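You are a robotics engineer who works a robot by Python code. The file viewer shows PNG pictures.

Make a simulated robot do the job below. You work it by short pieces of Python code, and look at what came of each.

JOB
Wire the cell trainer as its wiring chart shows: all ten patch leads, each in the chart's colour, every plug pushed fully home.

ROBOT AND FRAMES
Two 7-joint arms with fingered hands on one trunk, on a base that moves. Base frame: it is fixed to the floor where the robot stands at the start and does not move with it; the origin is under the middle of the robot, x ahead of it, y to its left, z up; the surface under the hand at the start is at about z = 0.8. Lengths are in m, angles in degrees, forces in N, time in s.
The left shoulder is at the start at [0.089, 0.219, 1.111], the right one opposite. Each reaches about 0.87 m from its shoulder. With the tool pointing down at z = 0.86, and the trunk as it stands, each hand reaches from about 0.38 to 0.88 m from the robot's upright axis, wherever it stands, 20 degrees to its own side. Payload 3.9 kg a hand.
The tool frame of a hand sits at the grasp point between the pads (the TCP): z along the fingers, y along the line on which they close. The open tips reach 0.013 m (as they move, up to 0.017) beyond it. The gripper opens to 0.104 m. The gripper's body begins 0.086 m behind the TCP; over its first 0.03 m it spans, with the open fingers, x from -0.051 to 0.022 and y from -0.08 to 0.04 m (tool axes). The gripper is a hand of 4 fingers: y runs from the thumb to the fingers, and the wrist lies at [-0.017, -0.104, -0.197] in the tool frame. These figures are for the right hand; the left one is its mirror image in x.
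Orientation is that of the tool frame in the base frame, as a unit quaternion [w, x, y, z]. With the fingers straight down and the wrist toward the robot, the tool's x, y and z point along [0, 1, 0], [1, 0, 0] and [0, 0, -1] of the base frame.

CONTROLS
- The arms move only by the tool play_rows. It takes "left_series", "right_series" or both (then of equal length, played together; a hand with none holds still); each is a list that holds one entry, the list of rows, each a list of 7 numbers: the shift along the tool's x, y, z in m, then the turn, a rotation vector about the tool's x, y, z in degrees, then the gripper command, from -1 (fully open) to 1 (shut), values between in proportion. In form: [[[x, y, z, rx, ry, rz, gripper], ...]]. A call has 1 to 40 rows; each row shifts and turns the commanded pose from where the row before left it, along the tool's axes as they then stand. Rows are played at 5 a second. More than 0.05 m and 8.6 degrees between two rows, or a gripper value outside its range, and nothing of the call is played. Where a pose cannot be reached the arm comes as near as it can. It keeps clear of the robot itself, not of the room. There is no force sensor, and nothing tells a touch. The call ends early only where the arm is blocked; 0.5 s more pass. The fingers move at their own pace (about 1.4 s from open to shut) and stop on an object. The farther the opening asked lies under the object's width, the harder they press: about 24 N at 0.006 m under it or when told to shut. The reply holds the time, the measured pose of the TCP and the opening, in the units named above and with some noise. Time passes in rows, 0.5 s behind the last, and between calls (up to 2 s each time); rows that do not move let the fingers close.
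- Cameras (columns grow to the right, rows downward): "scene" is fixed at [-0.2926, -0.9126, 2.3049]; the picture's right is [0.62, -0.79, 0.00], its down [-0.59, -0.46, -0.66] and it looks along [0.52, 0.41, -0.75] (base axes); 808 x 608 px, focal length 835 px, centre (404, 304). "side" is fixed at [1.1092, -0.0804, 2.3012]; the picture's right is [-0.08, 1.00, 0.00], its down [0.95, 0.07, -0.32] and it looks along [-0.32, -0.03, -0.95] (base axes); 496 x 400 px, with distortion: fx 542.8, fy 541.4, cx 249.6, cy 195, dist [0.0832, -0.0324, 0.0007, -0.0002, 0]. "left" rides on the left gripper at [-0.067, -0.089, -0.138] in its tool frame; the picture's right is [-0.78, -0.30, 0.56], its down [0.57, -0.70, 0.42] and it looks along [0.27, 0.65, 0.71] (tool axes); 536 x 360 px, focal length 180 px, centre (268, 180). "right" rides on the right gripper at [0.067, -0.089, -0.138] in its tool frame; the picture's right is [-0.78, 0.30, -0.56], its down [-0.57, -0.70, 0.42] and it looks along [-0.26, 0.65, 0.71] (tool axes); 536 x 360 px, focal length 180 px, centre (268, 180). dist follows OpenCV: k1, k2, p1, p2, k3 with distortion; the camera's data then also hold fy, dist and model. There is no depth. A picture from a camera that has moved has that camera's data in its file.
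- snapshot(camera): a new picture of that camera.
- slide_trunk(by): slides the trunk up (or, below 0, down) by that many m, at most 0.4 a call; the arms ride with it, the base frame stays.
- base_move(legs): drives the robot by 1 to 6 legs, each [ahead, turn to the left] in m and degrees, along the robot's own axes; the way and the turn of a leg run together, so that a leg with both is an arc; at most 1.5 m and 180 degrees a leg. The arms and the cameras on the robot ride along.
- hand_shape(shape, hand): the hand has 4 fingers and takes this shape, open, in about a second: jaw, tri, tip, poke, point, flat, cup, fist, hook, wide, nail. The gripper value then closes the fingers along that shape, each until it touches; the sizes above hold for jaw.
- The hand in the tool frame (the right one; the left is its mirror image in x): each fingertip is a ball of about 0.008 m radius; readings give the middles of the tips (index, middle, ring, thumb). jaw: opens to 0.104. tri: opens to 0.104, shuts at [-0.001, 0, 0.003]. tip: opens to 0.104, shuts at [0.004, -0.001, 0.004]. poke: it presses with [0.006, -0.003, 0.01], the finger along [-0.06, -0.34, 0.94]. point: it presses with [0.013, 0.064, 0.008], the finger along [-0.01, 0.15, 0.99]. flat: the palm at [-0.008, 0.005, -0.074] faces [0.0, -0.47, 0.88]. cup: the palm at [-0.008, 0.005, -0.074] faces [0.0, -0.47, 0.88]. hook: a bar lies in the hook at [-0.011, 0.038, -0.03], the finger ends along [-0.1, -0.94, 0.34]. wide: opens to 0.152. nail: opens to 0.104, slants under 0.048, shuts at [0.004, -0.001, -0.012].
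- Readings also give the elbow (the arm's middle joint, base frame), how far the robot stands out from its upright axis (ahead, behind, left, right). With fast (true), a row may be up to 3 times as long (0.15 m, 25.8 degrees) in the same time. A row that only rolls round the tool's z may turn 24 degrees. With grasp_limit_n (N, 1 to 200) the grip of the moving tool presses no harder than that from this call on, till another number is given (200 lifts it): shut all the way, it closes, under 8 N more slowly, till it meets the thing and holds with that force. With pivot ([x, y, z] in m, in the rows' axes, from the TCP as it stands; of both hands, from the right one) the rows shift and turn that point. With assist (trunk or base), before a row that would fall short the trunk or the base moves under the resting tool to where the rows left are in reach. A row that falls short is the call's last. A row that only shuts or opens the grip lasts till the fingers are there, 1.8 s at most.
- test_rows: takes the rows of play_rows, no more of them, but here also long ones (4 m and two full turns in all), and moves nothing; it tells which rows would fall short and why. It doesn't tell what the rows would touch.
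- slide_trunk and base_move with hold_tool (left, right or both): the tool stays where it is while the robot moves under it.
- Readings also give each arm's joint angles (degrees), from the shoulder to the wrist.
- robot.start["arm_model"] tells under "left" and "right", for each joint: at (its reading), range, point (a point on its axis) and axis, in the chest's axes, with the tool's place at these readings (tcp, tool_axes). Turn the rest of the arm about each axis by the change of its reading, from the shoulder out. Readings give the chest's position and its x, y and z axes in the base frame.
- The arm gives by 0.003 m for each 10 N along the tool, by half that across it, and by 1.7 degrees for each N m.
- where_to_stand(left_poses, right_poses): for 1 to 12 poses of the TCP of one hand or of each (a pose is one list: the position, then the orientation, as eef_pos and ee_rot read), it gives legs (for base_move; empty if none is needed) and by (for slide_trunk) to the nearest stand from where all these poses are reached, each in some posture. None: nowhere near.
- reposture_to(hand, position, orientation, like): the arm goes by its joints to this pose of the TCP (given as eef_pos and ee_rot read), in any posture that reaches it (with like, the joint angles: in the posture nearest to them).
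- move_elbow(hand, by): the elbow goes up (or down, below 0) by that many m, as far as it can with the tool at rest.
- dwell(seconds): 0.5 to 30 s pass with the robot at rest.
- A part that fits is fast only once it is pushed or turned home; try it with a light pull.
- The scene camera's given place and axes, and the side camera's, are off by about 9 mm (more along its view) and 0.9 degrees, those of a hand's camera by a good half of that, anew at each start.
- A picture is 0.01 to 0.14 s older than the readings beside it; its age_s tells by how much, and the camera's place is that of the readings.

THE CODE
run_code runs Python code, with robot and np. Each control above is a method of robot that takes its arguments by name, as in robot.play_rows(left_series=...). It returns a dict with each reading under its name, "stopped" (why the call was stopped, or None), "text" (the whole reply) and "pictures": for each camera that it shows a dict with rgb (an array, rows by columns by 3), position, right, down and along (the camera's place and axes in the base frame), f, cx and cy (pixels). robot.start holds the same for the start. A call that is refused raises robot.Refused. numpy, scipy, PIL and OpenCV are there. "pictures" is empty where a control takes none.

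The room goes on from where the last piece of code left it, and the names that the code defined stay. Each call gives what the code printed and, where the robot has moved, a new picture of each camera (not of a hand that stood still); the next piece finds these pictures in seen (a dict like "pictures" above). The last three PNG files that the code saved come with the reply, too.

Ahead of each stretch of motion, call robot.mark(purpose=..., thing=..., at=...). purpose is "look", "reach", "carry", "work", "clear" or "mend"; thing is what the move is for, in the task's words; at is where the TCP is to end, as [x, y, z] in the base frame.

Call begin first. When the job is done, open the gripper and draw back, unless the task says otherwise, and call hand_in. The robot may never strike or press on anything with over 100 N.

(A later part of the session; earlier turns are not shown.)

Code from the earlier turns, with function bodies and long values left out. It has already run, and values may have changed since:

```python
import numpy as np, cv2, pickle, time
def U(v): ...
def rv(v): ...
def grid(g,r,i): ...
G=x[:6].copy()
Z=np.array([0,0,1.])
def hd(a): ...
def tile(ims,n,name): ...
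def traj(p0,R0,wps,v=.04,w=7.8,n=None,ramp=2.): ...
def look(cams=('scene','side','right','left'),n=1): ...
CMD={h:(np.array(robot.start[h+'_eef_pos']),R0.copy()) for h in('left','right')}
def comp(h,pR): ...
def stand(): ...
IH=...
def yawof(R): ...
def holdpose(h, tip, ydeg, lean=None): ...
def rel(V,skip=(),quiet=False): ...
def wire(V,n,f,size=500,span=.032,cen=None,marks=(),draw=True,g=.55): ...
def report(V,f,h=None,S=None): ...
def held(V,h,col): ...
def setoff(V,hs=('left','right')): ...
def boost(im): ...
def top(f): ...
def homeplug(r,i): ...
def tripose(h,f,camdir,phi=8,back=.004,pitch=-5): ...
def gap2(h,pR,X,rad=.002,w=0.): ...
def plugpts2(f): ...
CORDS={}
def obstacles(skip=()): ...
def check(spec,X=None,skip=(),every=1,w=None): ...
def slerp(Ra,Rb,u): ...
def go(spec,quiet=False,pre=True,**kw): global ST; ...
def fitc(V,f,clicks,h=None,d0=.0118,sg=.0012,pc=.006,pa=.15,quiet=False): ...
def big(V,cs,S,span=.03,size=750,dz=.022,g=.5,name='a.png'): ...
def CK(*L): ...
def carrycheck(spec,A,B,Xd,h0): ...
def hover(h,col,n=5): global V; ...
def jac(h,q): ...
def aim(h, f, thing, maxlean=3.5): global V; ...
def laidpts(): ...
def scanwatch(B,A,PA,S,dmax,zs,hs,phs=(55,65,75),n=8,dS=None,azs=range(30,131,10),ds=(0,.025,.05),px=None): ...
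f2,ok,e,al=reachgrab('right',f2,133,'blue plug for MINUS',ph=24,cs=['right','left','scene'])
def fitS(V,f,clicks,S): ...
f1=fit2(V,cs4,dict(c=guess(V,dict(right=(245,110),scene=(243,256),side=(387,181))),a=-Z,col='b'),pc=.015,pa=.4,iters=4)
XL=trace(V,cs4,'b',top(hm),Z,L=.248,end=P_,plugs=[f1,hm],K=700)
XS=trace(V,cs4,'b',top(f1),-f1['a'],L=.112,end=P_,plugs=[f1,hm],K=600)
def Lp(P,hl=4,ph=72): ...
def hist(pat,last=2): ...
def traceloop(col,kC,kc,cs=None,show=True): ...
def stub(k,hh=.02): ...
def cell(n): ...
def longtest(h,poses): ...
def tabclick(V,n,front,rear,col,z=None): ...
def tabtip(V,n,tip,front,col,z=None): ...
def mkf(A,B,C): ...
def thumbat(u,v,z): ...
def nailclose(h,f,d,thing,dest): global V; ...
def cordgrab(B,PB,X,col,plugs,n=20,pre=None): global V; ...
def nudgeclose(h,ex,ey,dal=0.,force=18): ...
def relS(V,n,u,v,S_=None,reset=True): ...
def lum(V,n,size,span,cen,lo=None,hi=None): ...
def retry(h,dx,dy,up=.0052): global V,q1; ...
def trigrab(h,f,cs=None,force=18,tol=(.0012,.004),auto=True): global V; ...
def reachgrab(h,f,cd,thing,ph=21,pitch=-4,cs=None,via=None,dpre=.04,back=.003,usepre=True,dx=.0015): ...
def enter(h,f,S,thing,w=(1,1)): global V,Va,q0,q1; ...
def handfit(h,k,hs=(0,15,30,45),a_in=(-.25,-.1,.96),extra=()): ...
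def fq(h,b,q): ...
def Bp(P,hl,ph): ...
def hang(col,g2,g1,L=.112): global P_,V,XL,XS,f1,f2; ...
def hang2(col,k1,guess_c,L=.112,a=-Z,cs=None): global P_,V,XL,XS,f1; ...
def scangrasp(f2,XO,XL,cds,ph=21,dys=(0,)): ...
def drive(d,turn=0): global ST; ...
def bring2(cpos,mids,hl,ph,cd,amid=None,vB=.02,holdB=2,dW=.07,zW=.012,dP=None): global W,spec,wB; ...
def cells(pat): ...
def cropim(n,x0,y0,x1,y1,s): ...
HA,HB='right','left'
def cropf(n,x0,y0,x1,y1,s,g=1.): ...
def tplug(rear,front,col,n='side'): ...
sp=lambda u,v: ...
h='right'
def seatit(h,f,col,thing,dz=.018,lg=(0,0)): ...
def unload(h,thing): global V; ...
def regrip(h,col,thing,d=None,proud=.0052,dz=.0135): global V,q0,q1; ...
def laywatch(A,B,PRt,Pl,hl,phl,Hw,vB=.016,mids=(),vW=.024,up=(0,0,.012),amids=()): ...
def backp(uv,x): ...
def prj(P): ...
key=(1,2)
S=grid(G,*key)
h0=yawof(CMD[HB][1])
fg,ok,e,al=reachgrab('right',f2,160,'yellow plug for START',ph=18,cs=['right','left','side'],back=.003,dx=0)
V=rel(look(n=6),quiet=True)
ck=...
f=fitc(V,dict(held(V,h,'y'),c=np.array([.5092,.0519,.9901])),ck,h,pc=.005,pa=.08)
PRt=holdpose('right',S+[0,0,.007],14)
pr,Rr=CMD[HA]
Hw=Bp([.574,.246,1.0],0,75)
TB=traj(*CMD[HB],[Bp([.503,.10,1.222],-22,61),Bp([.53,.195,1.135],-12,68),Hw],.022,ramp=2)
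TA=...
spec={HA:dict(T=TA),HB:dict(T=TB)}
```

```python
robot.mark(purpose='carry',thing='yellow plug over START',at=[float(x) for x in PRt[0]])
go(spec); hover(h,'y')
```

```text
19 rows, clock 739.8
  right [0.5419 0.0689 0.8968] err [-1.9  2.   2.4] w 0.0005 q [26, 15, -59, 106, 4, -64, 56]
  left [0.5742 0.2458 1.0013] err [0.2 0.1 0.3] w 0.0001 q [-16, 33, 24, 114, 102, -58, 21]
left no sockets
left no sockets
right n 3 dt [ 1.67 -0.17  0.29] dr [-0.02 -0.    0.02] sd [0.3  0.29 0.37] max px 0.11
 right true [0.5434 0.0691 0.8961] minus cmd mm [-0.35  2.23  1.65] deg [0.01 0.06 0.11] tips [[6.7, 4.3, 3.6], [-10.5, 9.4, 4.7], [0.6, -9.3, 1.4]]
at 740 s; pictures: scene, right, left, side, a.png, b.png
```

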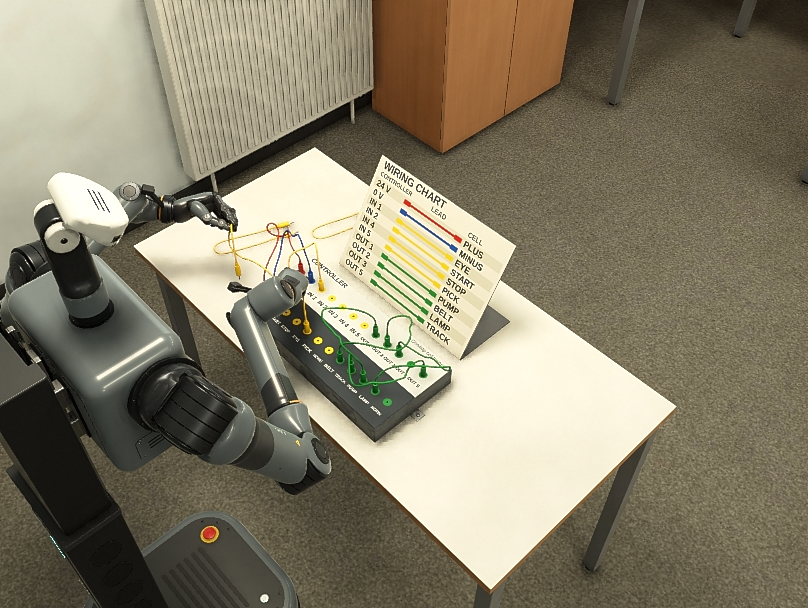

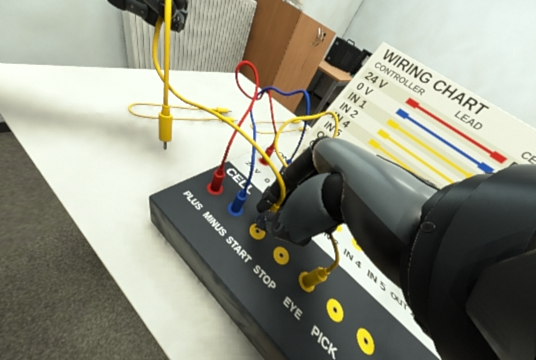

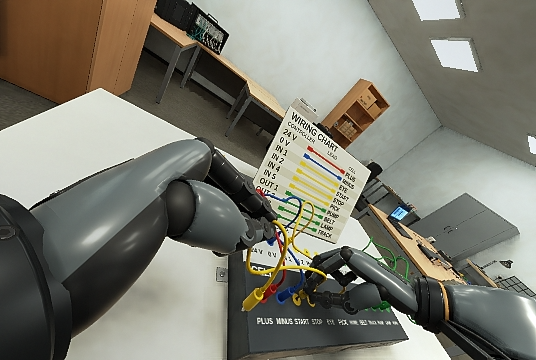

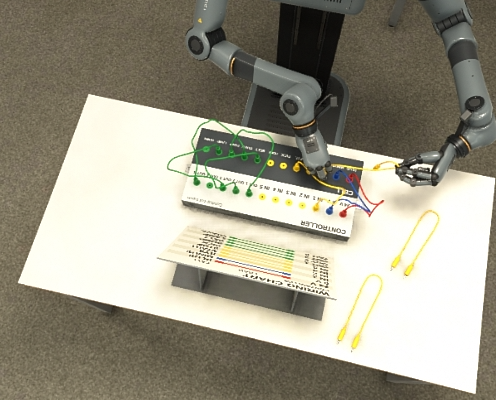

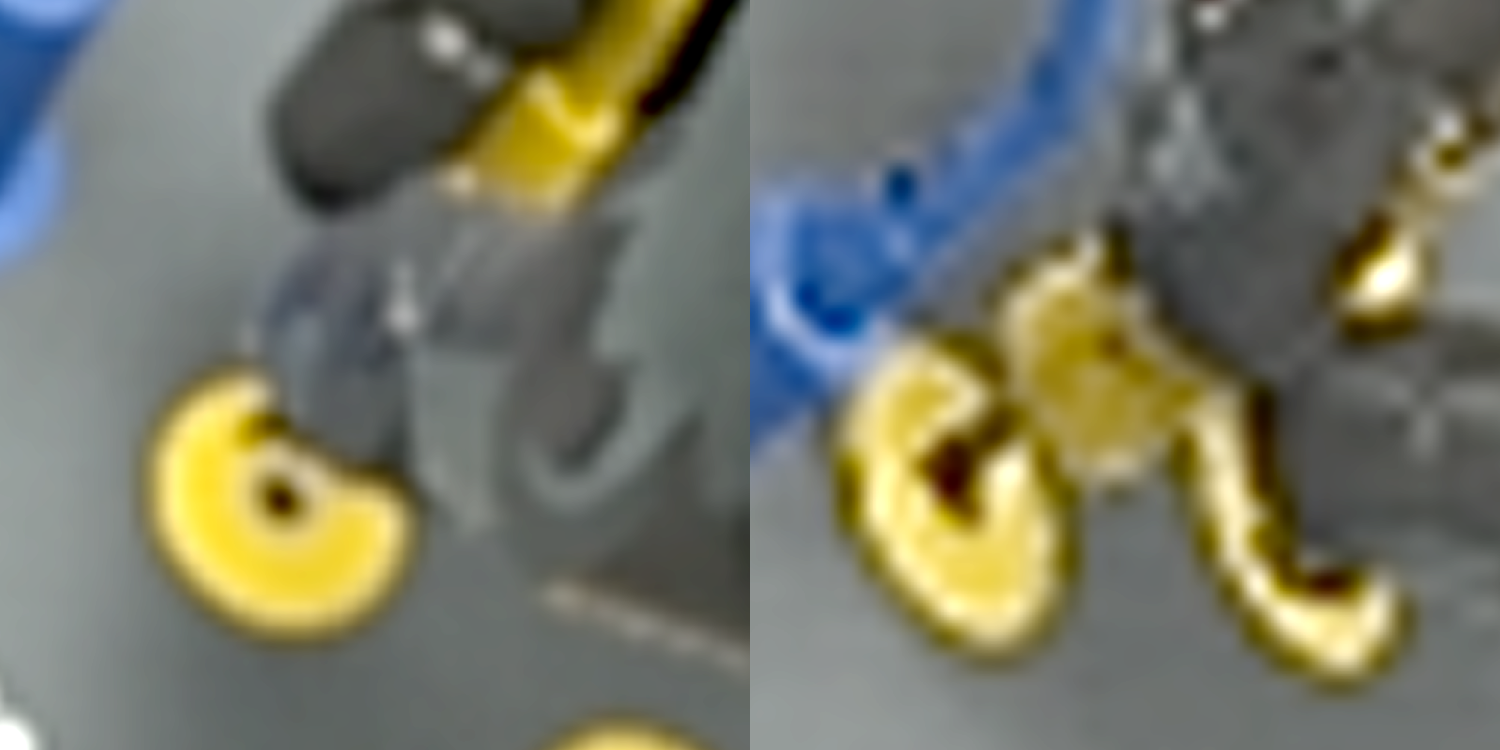

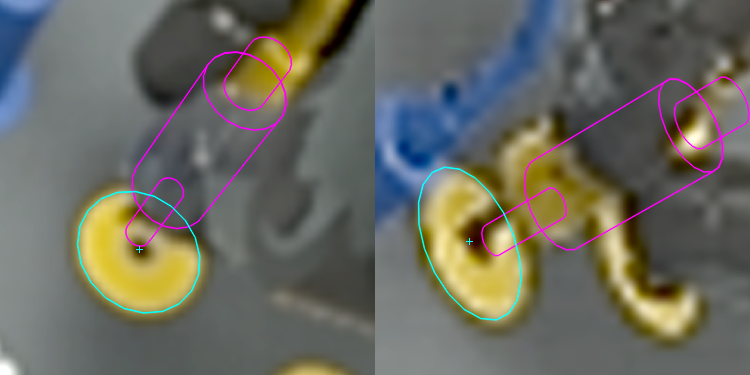

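```python
relS(V,'left',950,480)
ck=CK(('right','ring',455,180,.6),('right','ring',550,205,.8),('right','top',578,102,.7),('right','tip',262,425,1.),
      ('left','fring',1005,320,.7),('left','fring',1030,410,.7),('left','fring',1105,480,.7),('left','fring',1060,255,.8),('left','axis',990,425,.6),('left','ring',1385,285,.8),('left','top',1450,150,1.5))
f=fitc(V,held(V,h,'y'),ck,h,pc=.005,pa=.25); report(V,f,h,S)
tile([boost(wire(V,n_,f,750,.027,cen=S+[0,0,.02],g=.7,marks=[S])) for n_ in('right','left')],2,'b.png')
```

```text
left turned by deg 0.12
  residuals [('r', 'ring', [-0.2]), ('r', 'ring', [-1.1]), ('r', 'top', [-0.4, 0.3]), ('r', 'tip', [-0.6, 0.1]), ('l', 'fring', [0.6]), ('l', 'fring', [0.8]), ('l', 'fring', [0.5]), ('l', 'fring', [0.8]), ('l', 'axis', [-0.0]), ('l', 'ring', [0.1]), ('l', 'top', [0.1, 0.1])]
c [0.5473 0.0695 0.8848] lean(deg x,y) [-1.1  5.5] sd [0.84 1.04 0.79] rms 0.82
   tip-socket mm [0.65 4.89 4.71]
   in hand c [-3.5  2.2 11.2] a [-0.154 -0.136  0.979] tips along [-9.3 -6.3 -8.7] dist [ 8.9 10.2 13. ]
at 740 s; pictures: b.png
```

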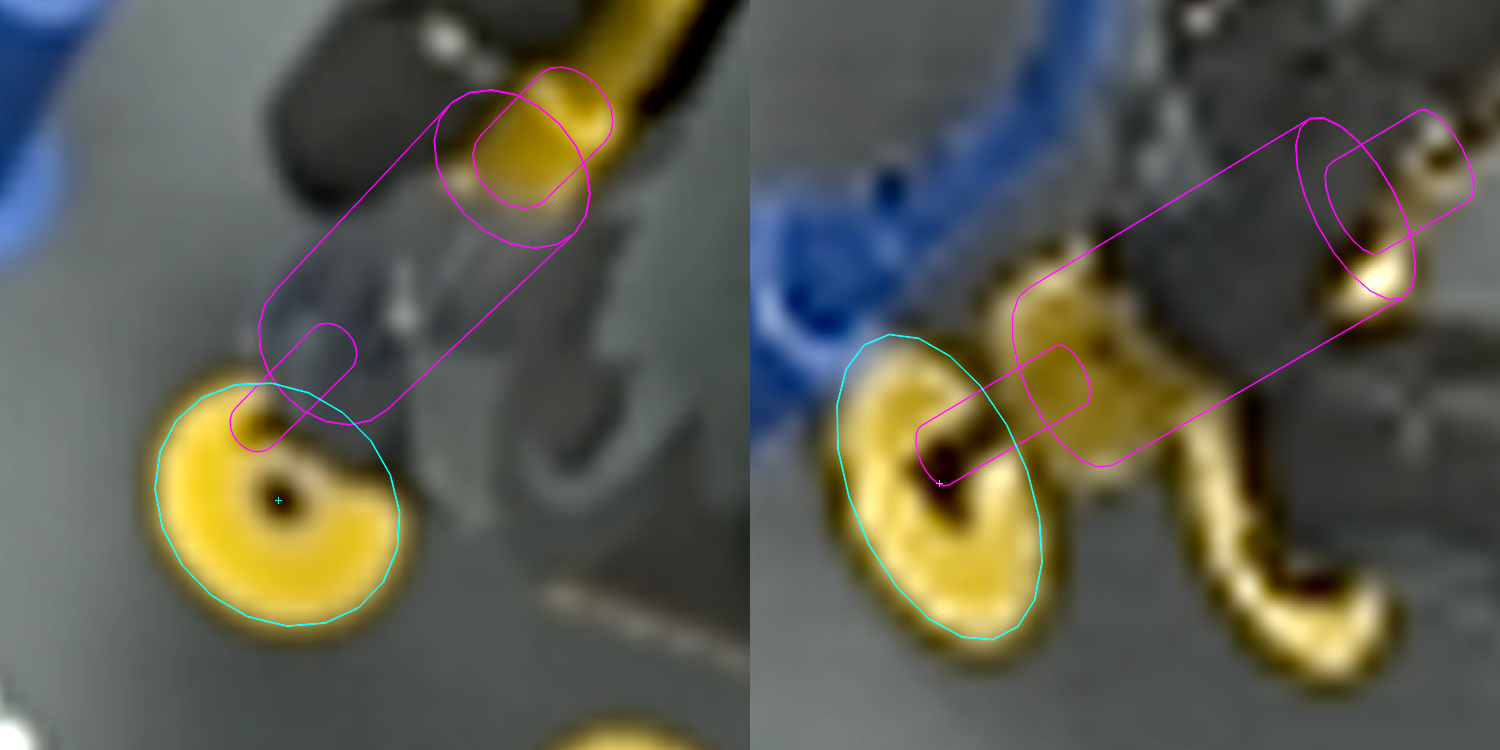

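```python
PRt=holdpose(h,S+[0,0,.006],14); print(PRt[0],gap2('right',PRt,obstacles(()),.006,.004))
go({h:dict(wps=[comp(h,PRt)],v=.004,w=3.,ramp=1)}); hover(h,'y'); relS_=None
big(V,['right','left'],S,span=.027,dz=.02,g=.8)
```

```text
[0.542  0.0679 0.8974] (15.0, (9, 30))
2 rows, clock 740.7
  right [0.5426 0.0669 0.8968] err [0.2 1.2 1. ] w 0.0005 q [28, 14, -61, 105, 1, -69, 56]
left no sockets
left no sockets
right n 5 dt [ 0.44  1.06 -1.32] dr [ 0.02  0.02 -0.01] sd [0.27 0.27 0.34] max px 0.08
 right true [0.5421 0.0678 0.8973] minus cmd mm [-0.31  2.06  1.55] deg [-0.11  0.05 -0.2 ] tips [[6.7, 4.3, 3.6], [-10.5, 9.4, 4.7], [0.6, -9.3, 1.4]]
at 741 s; pictures: scene, right, side, b.png, a.png
```

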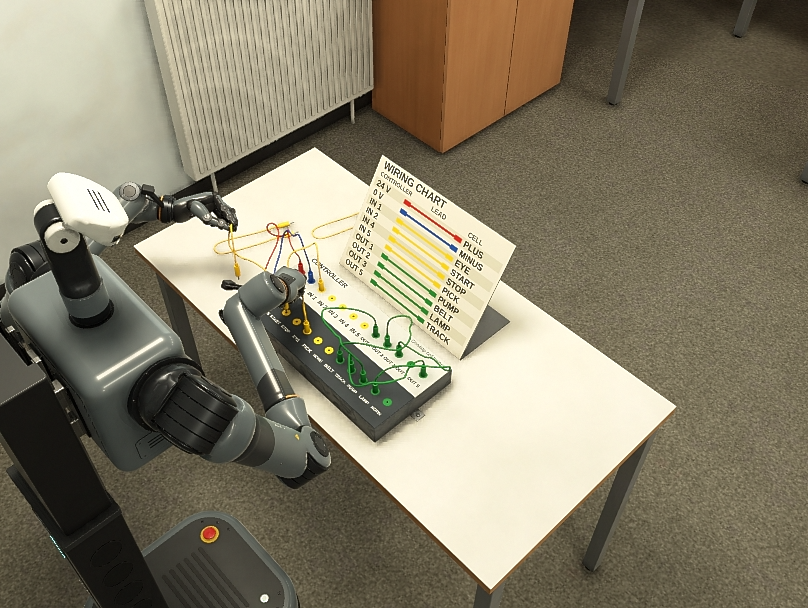

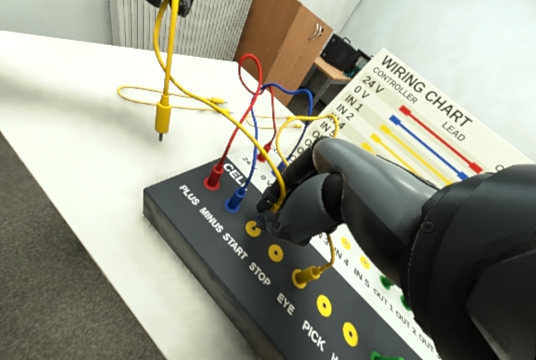

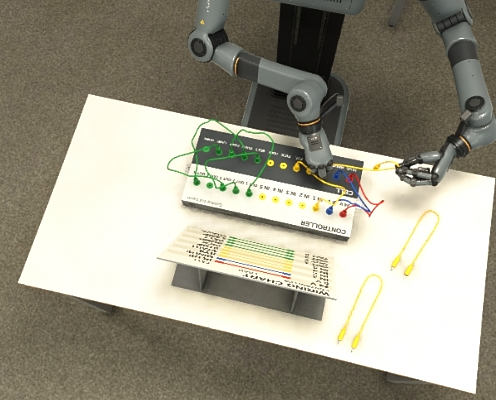

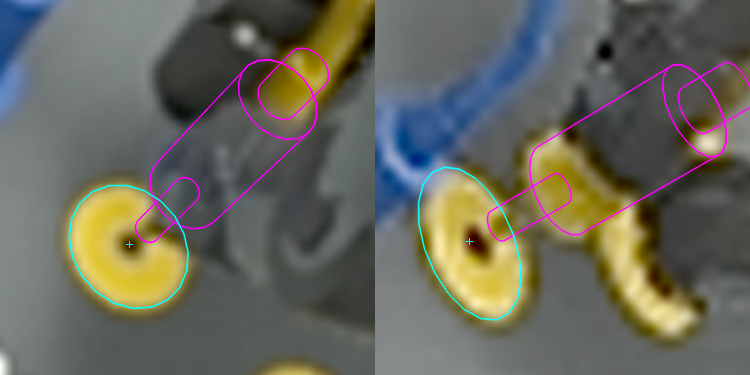

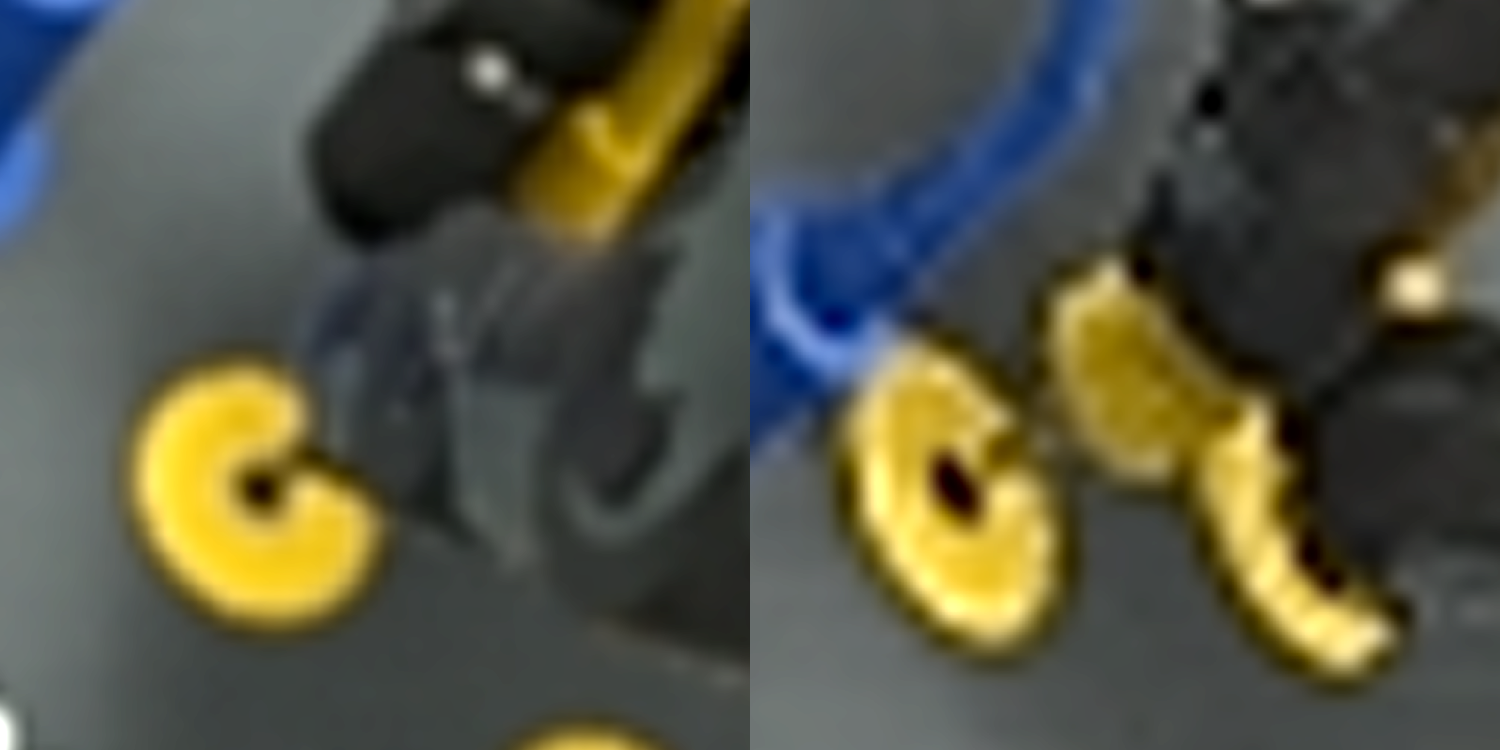

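```python
relS(V,'left',955,488)
ck=CK(('right','top',618,135,.7),('right','tip',292,462,.7),('right','axis',560,200,.8),
      ('left','fring',1060,330,.7),('left','fring',1078,415,.7),('left','fring',1145,470,.7),('left','fring',1105,275,.8),('left','axis',1005,448,.5),('left','tip',988,458,1.),('left','ring',1415,288,.8))
f=fitc(V,held(V,h,'y'),ck,h,pc=.003,pa=.1); report(V,f,h,S)
tile([boost(wire(V,n_,f,750,.027,cen=S+[0,0,.02],g=.7,marks=[S])) for n_ in('right','left')],2,'b.png')
```

```text
left turned by deg 0.17
  residuals [('r', 'top', [-0.1, 0.7]), ('r', 'tip', [-0.1, -0.3]), ('r', 'axis', [0.0]), ('l', 'fring', [0.4]), ('l', 'fring', [0.5]), ('l', 'fring', [0.0]), ('l', 'fring', [0.5]), ('l', 'axis', [-0.2]), ('l', 'tip', [0.6, -0.1]), ('l', 'ring', [-0.4])]
c [0.5462 0.0669 0.8855] lean(deg x,y) [0.3 0.6] sd [0.61 0.76 0.78] rms 0.71
   tip-socket mm [ 0.29 -0.05  5.34]
   in hand c [-3.7  2.2 11.7] a [-0.143 -0.128  0.981] tips along [-9.8 -6.9 -9.3] dist [ 9.2 10.  13.1]
at 741 s; pictures: b.png
```

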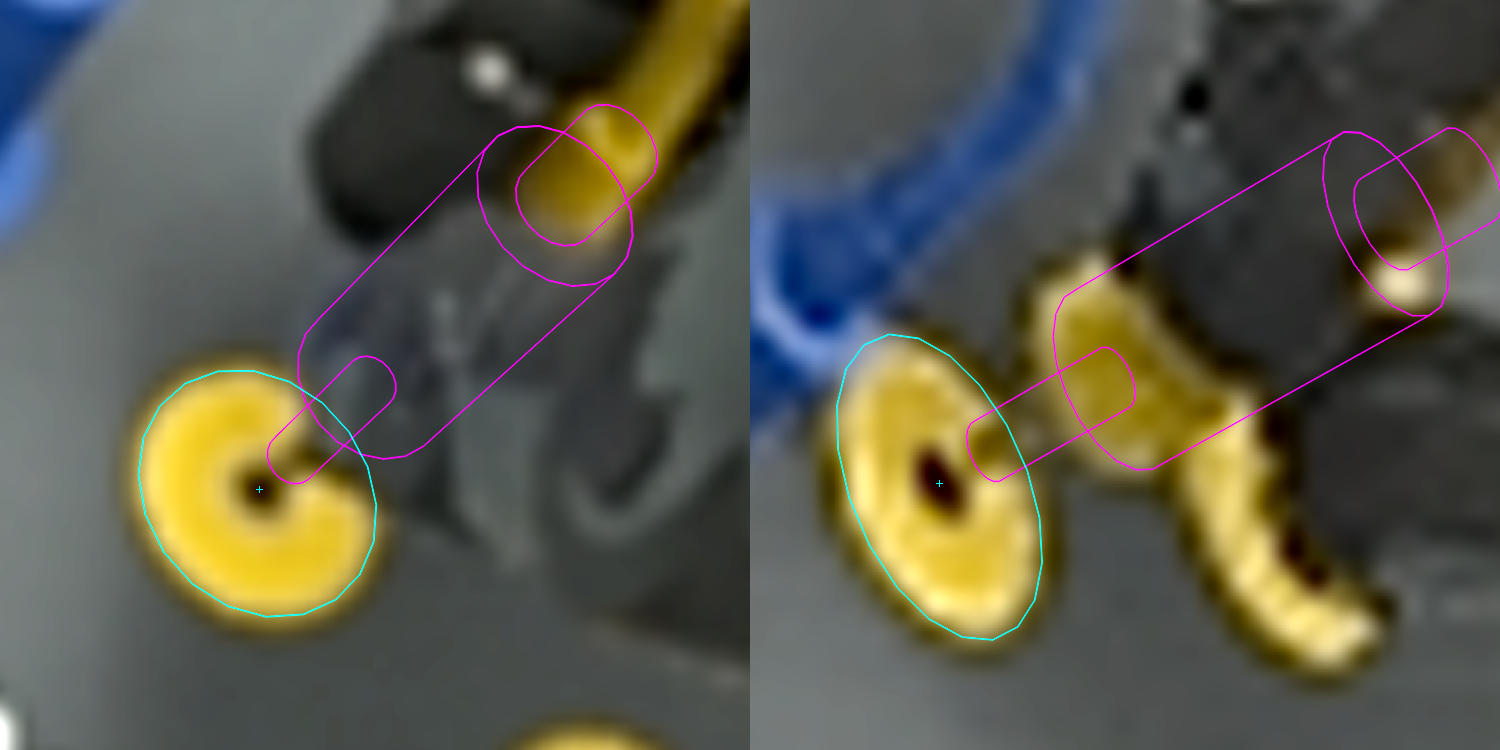

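```python
lg=aim(h,f,'yellow plug into START')
```

```text
left to go [-0.8  0.1 -3.5]
moved [ 0.1  0.5 -7.8] lag [0.4 0.4 1.5] off target [ 0.4  0.4 -2.5]
[[7.1, 3.5, 4.7], [-10.7, 8.3, 5.7], [0.6, -9.3, 1.4]]
at 743 s; pictures: scene, right, side, a.png
```

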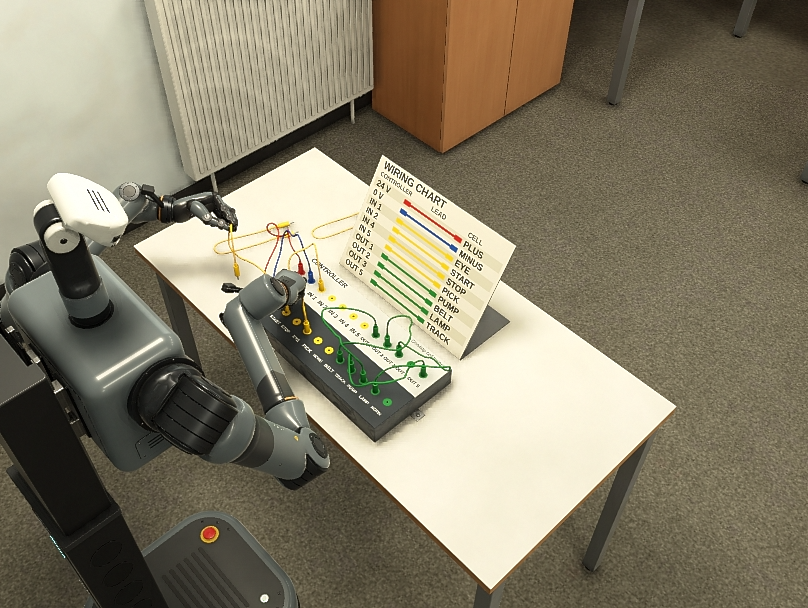

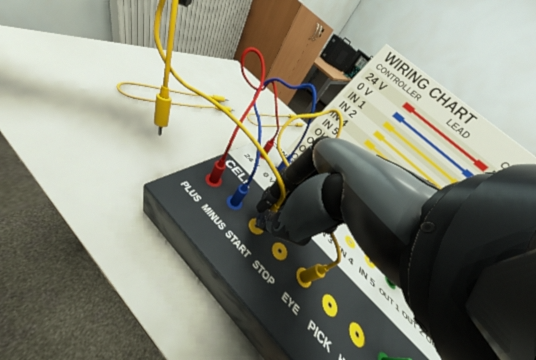

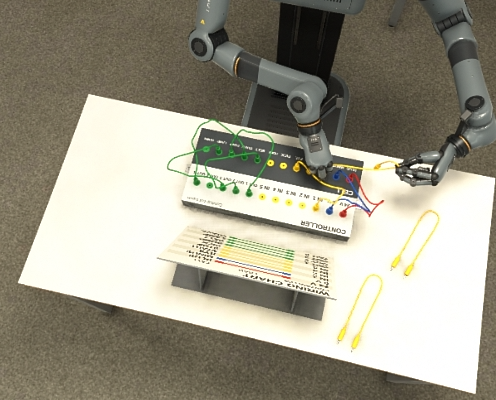

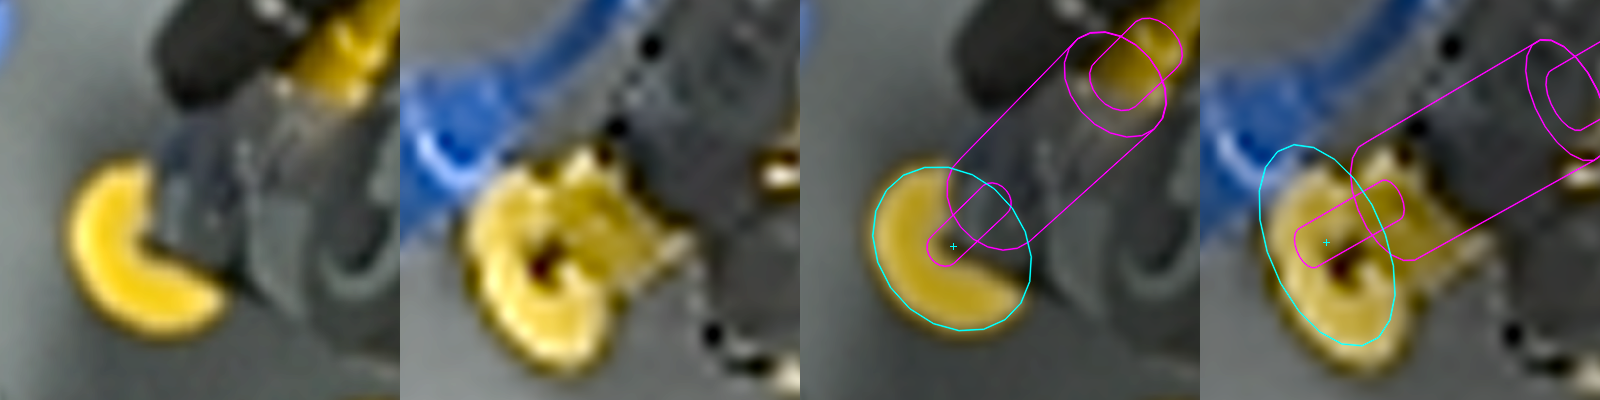

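```python
ok=seatit(h,f,'y','yellow plug in START',dz=.0185,lg=lg); print(ok)
```

```text
pressed: moved [ -1.4   0.5 -10.4] tcp z 0.8791 true-cmd [-0.3  3.1 12.4] tips [[7.0, 1.8, 2.5], [-10.8, 9.3, 4.8], [0.4, -8.1, 1.8]]
stop - expected mm 0.6
pull: rose [-0.1 -0.4  1.1] true-cmd-off [-0.   0.7 -1.7]
True
at 747 s; pictures: scene, right, side, a.png
```

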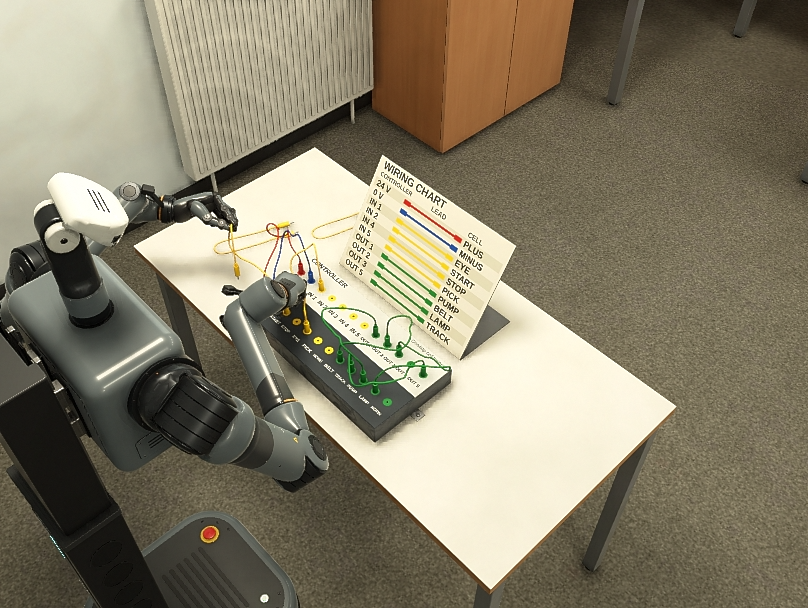

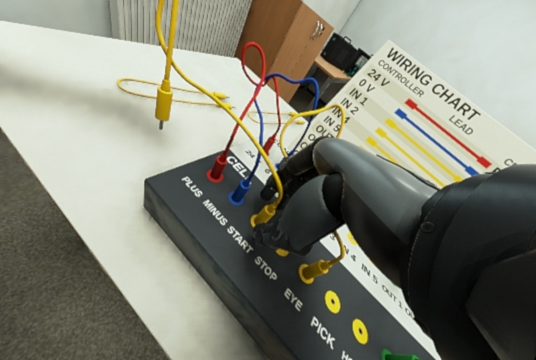

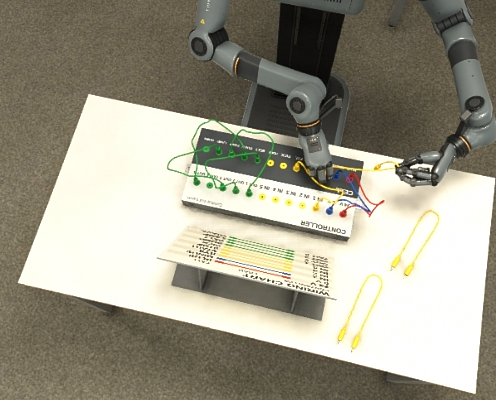

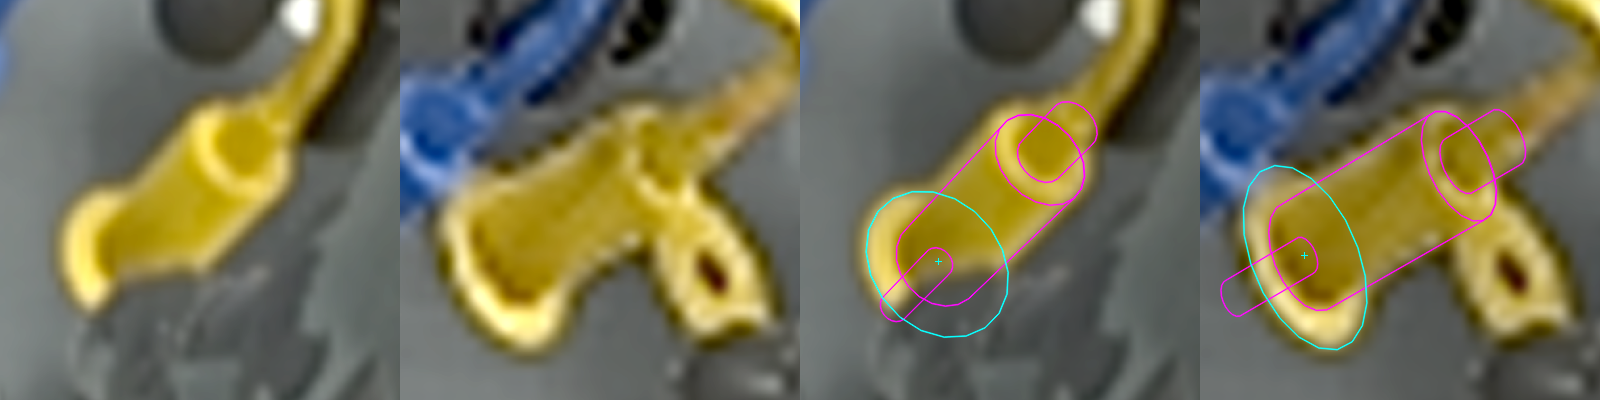

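```python
V=rel(look(n=12),skip=[key]); big(V,['right','left'],S,span=.022,dz=.017,g=1.)
tile([boost(wire(V,n_,homeplug(*key),750,.022,cen=S+[0,0,.017],g=1.,marks=[S])) for n_ in('right','left')],2,'b.png')
```

```text
left n 1 dt [ 0.02  0.25 -0.37] dr [0. 0. 0.] sd [0.83 1.64 1.15] max px 0.0
right n 3 dt [-0.72 -0.35 -0.69] dr [ 0.   -0.01 -0.02] sd [0.31 0.4  0.43] max px 0.52
at 747 s; pictures: a.png, b.png
```

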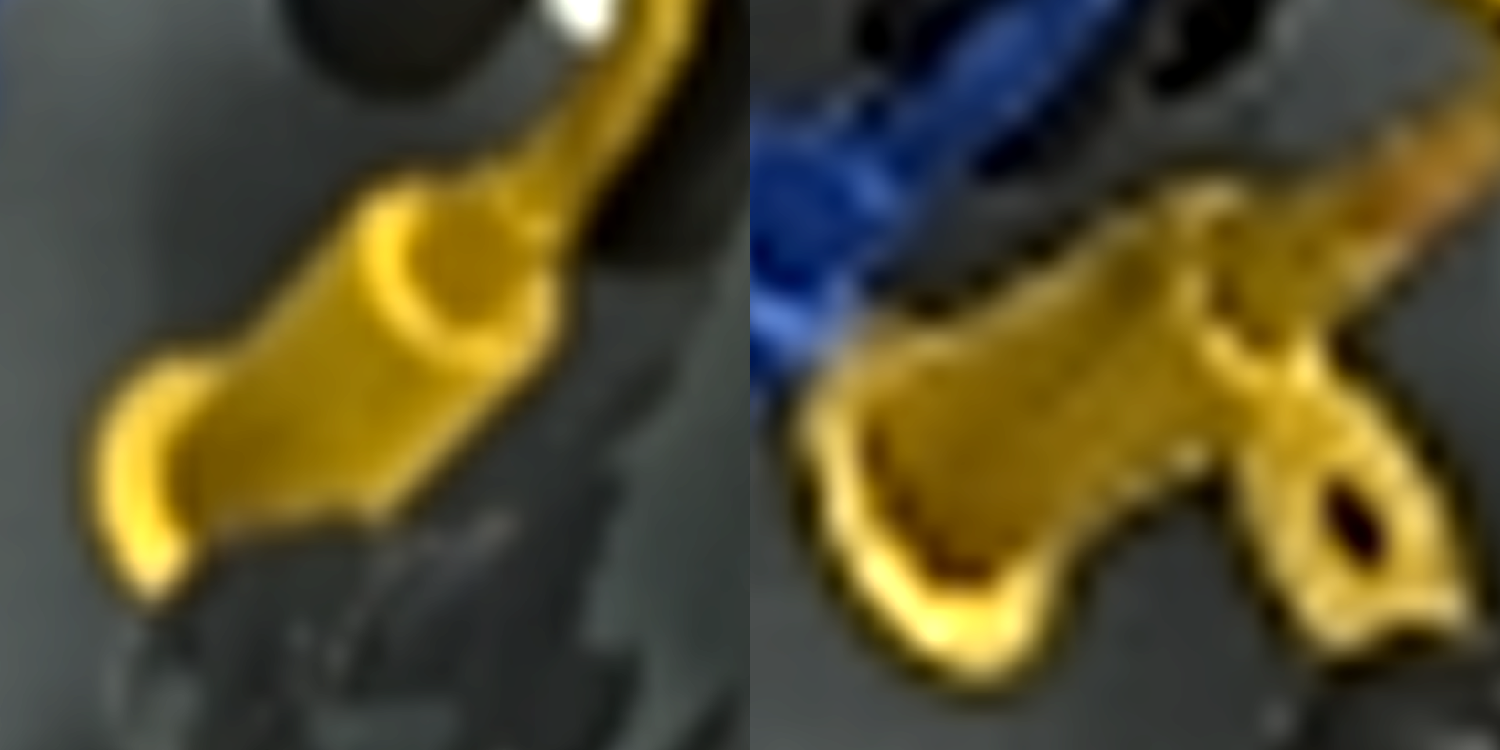

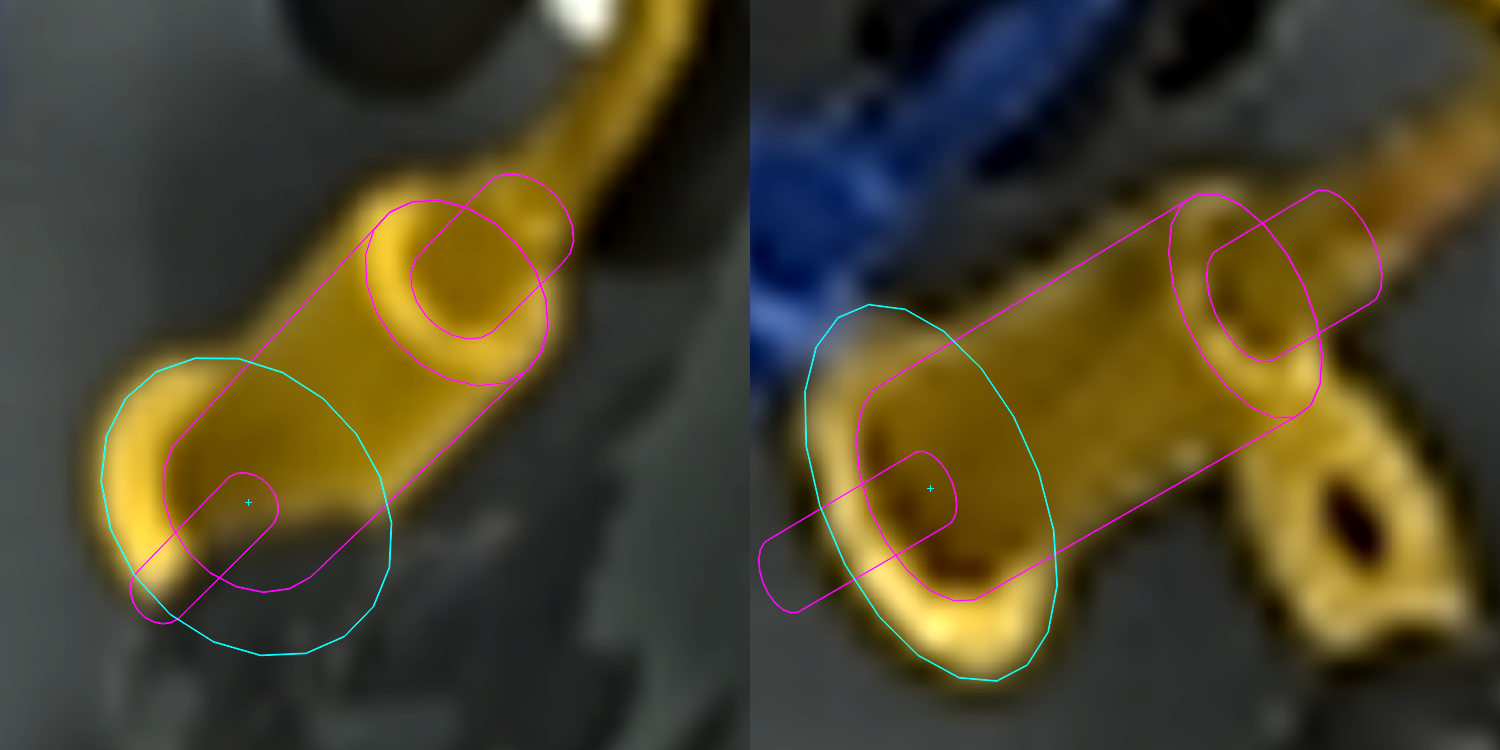

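```python
k1=(1,2); hang2('y',k1,dict(right=(163,105),left=(253,300),scene=(237,270)))
key=(0,3); S=grid(G,*key); hm=homeplug(*k1); print(S)
cpos=np.array([.617,-.006,.968]); hl=-18; cd=108; h0=yawof(CMD[HB][1]); Pend=cpos+[.035,.044,.092]
wB=[Bp([.578,.20,1.05],-6,72),Bp([.585,.125,1.092],-12,68),Bp([.62,.07,1.085],-16,66),Bp(Pend,hl,66)]
fp=dict(c=cpos,a=-Z,col='y'); PG_=tripose(HA,fp,hd(cd),phi=21,back=.004,pitch=-4); W=(PG_[0]-hd(cd)*.062+Z*.035,PG_[1])
pr,Rr=CMD[HA]
wA=[(pr+[-.006,-.003,.03],Rr,.014),(pr+[-.012,-.018,.09],Rr),(np.array([.57,-.005,1.03]),slerp(Rr,W[1],.6)),W]
TA=traj(*CMD[HA],wA,.028,ramp=2); TB=[CMD[HB]]*4+traj(*CMD[HB],wB,.021,ramp=3)
spec={HA:dict(T=TA),HB:dict(T=TB)}
check(spec,skip=[k1],every=2,X=XL[:14])
Xd=np.r_[XS[::2],[f1['c'],f1['tip']]]; carrycheck(spec,HA,HB,Xd,h0)
print('span',[round(float(np.linalg.norm(b[0]-top(hm))),3) for b in TB])
print('dangling-laid',[round(float(np.linalg.norm((b[0]+(Xd-CMD[HB][0])@rv([0,0,yawof(b[1])-h0]).T)[:,None]-laidpts()[None],axis=2).min()),3) for b in TB])
```

```text
[0.5361 0.2063 0.9107] [[1.43, -0.64], [-0.59, 1.34], [-0.65, 0.08]]
c [0.5369 0.2085 0.9095] lean(deg x,y) [-4.  -2.8] sd [0.23 0.27 0.16] rms 0.16
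pinch [0.5755 0.2423 0.9972]
[[0.546, 0.067, 0.888], [0.549, 0.081, 0.915], [0.552, 0.11, 0.928], [0.557, 0.141, 0.934], [0.558, 0.173, 0.936], [0.556, 0.204, 0.934], [0.554, 0.233, 0.947], [0.562, 0.246, 0.974]]
[[0.538, 0.21, 0.931], [0.543, 0.214, 0.954], [0.548, 0.218, 0.977], [0.555, 0.224, 0.999], [0.57, 0.24, 1.007]]
[0.6442 0.0138 0.8531]
 0 hh  156 | r [0.54  0.066 0.884] floor 16.4 chart 211 plugs 13.3 cord (8.4, (9, 0)) laid (-7.0, (25, 202)) | l [0.574 0.246 1.001] floor 149.2 chart 290 plugs 135.2 cord (104.0, (18, 13)) laid (67.0, (20, 119))
 2 hh  154 | r [0.535 0.063 0.911] floor 43.8 chart 228 plugs 25.5 cord (-3.5, (9, 3)) laid (-8.1, (30, 198)) | l [0.574 0.246 1.001] floor 149.2 chart 290 plugs 135.2 cord (104.0, (18, 13)) laid (67.0, (20, 119))
 4 hh  160 | r [0.529 0.048 0.97 ] floor 102.6 chart 261 plugs 82.0 cord (47.6, (9, 5)) laid (17.7, (18, 200)) | l [0.574 0.243 1.004] floor 150.9 chart 290 plugs 135.9 cord (103.7, (18, 13)) laid (67.1, (20, 119))
 6 hh  175 | r [0.552 0.015 1.02 ] floor 153.3 chart 260 plugs 117.0 cord (109.1, (9, 5)) laid (67.5, (9, 201)) | l [0.576 0.224 1.028] floor 165.2 chart 289 plugs 143.4 cord (104.4, (18, 13)) laid (67.9, (31, 119))
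 8 hh  182 | r [ 0.589 -0.025  1.029] floor 163.3 chart 226 plugs 131.3 cord (146.2, (0, 3)) laid (60.3, (2, 305)) | l [0.579 0.191 1.058] floor 183.0 chart 283 plugs 157.5 cord (113.1, (18, 13)) laid (72.6, (31, 118))
10 hh  192 | r [ 0.63  -0.06   1.015] floor 148.5 chart 177 plugs 131.4 cord (173.0, (0, 3)) laid (56.6, (2, 310)) | l [0.582 0.151 1.085] floor 202.2 chart 278 plugs 176.7 cord (133.4, (18, 13)) laid (96.0, (31, 117))
12 hh  162 | r [ 0.636 -0.065  1.011] floor 144.0 chart 168 plugs 124.7 cord (177.0, (0, 3)) laid (55.4, (2, 311)) | l [0.59  0.111 1.092] floor 209.1 chart 264 plugs 176.7 cord (137.5, (29, 13)) laid (91.3, (31, 173))
14 hh  117 | r [ 0.636 -0.065  1.011] floor 144.0 chart 168 plugs 124.7 cord (177.0, (0, 3)) laid (55.4, (2, 311)) | l [0.617 0.073 1.087] floor 204.5 chart 231 plugs 168.0 cord (146.8, (29, 12)) laid (72.8, (31, 174))
16 hh   80 | r [ 0.636 -0.065  1.011] floor 144.0 chart 168 plugs 124.7 cord (177.0, (0, 3)) laid (55.4, (2, 311)) | l [0.642 0.046 1.07 ] floor 188.3 chart 197 plugs 152.3 cord (148.9, (43, 13)) laid (59.4, (30, 218))
18 hh   69 | r [ 0.636 -0.065  1.011] floor 144.0 chart 168 plugs 124.7 cord (177.0, (0, 3)) laid (55.4, (2, 311)) | l [0.652 0.038 1.061] floor 178.8 chart 182 plugs 145.4 cord (143.5, (43, 13)) laid (52.7, (29, 218))
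19 rows: every row is in reach
dangling gap, span, hands [(117.7, 218, 156), (118.4, 214, 155), (120.8, 208, 154), (127.7, 203, 155), (139.0, 203, 160), (149.3, 207, 168), (159.2, 211, 175), (165.6, 214, 179), (171.0, 218, 182), (178.3, 224, 188), (181.9, 228, 192), (172.8, 219, 182), (154.6, 200, 162), (132.2, 179, 139), (109.9, 159, 117), (90.2, 141, 97), (74.8, 126, 80), (66.1, 118, 71), (63.5, 116, 69)]
span [0.213, 0.213, 0.213, 0.213, 0.213, 0.212, 0.212, 0.212, 0.212, 0.215, 0.217, 0.217, 0.213, 0.211, 0.211, 0.21, 0.207, 0.205, 0.205]
dangling-laid [0.067, 0.067, 0.067, 0.067, 0.066, 0.06, 0.049, 0.042, 0.041, 0.049, 0.053, 0.06, 0.05, 0.034, 0.023, 0.025, 0.035, 0.043, 0.046]
at 747 s; pictures: scene, side, a.png
```

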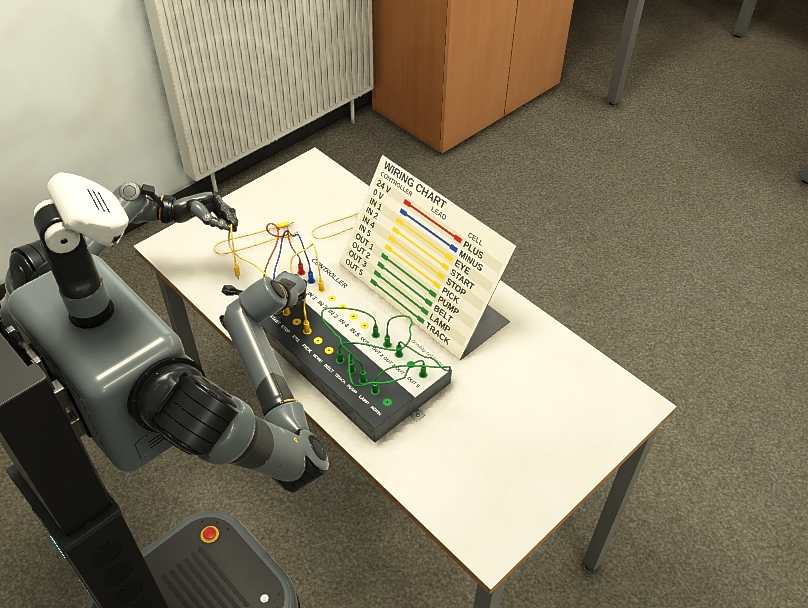

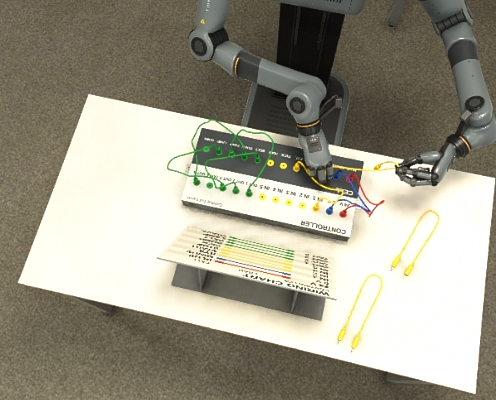

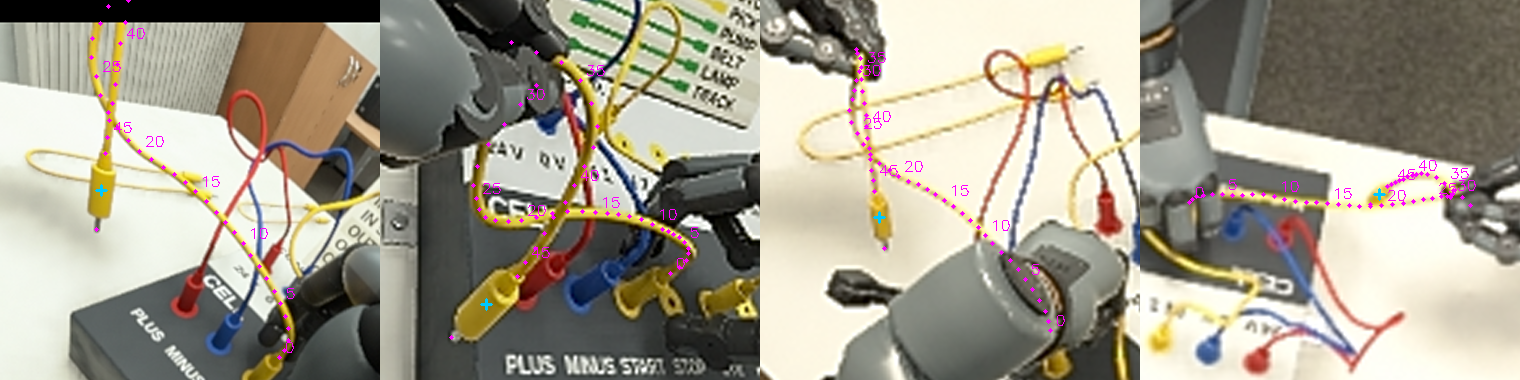

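```python
wA=[(pr+[0,-.006,.03],Rr,.014),(pr+[-.002,-.022,.09],Rr),(np.array([.575,-.008,1.03]),slerp(Rr,W[1],.6)),W]
TA=traj(*CMD[HA],wA,.028,ramp=2); spec[HA]=dict(T=TA); print([gap2('right',a,XL[:14],.002,.026)[0] for a in TA[:5]])
robot.mark(purpose='carry',thing='yellow lead, second plug to IN 2',at=[float(x) for x in wB[-1][0]])
go(spec); V=look(n=1); hang2('y',k1,cpos)
```

```text
[8.8, 7.1, 2.4, 17.4, 47.1]
19 rows, clock 750.6
  right [ 0.6352 -0.0633  1.0126] err [-0.8  2.1  1.8] w 0.0262 q [36, 21, -30, 105, 40, -74, 32]
  left [0.65   0.0369 1.0612] err [-1.9 -0.7  0.3] w 0.0001 q [18, 39, -7, 108, 86, -55, 36]
c [0.6072 0.016  0.9646] lean(deg x,y) [-6.1  0.1] sd [0.24 0.35 0.3 ] rms 0.24
pinch [0.6509 0.0356 1.0581]
[[0.546, 0.067, 0.888], [0.556, 0.078, 0.917], [0.574, 0.086, 0.941], [0.585, 0.078, 0.969], [0.572, 0.066, 0.995], [0.567, 0.056, 1.024], [0.591, 0.056, 1.044], [0.618, 0.043, 1.051]]
[[0.609, 0.016, 0.986], [0.613, 0.017, 1.01], [0.62, 0.02, 1.033], [0.628, 0.023, 1.055], [0.644, 0.033, 1.068]]
at 752 s; pictures: scene, right, left, side, a.png
```

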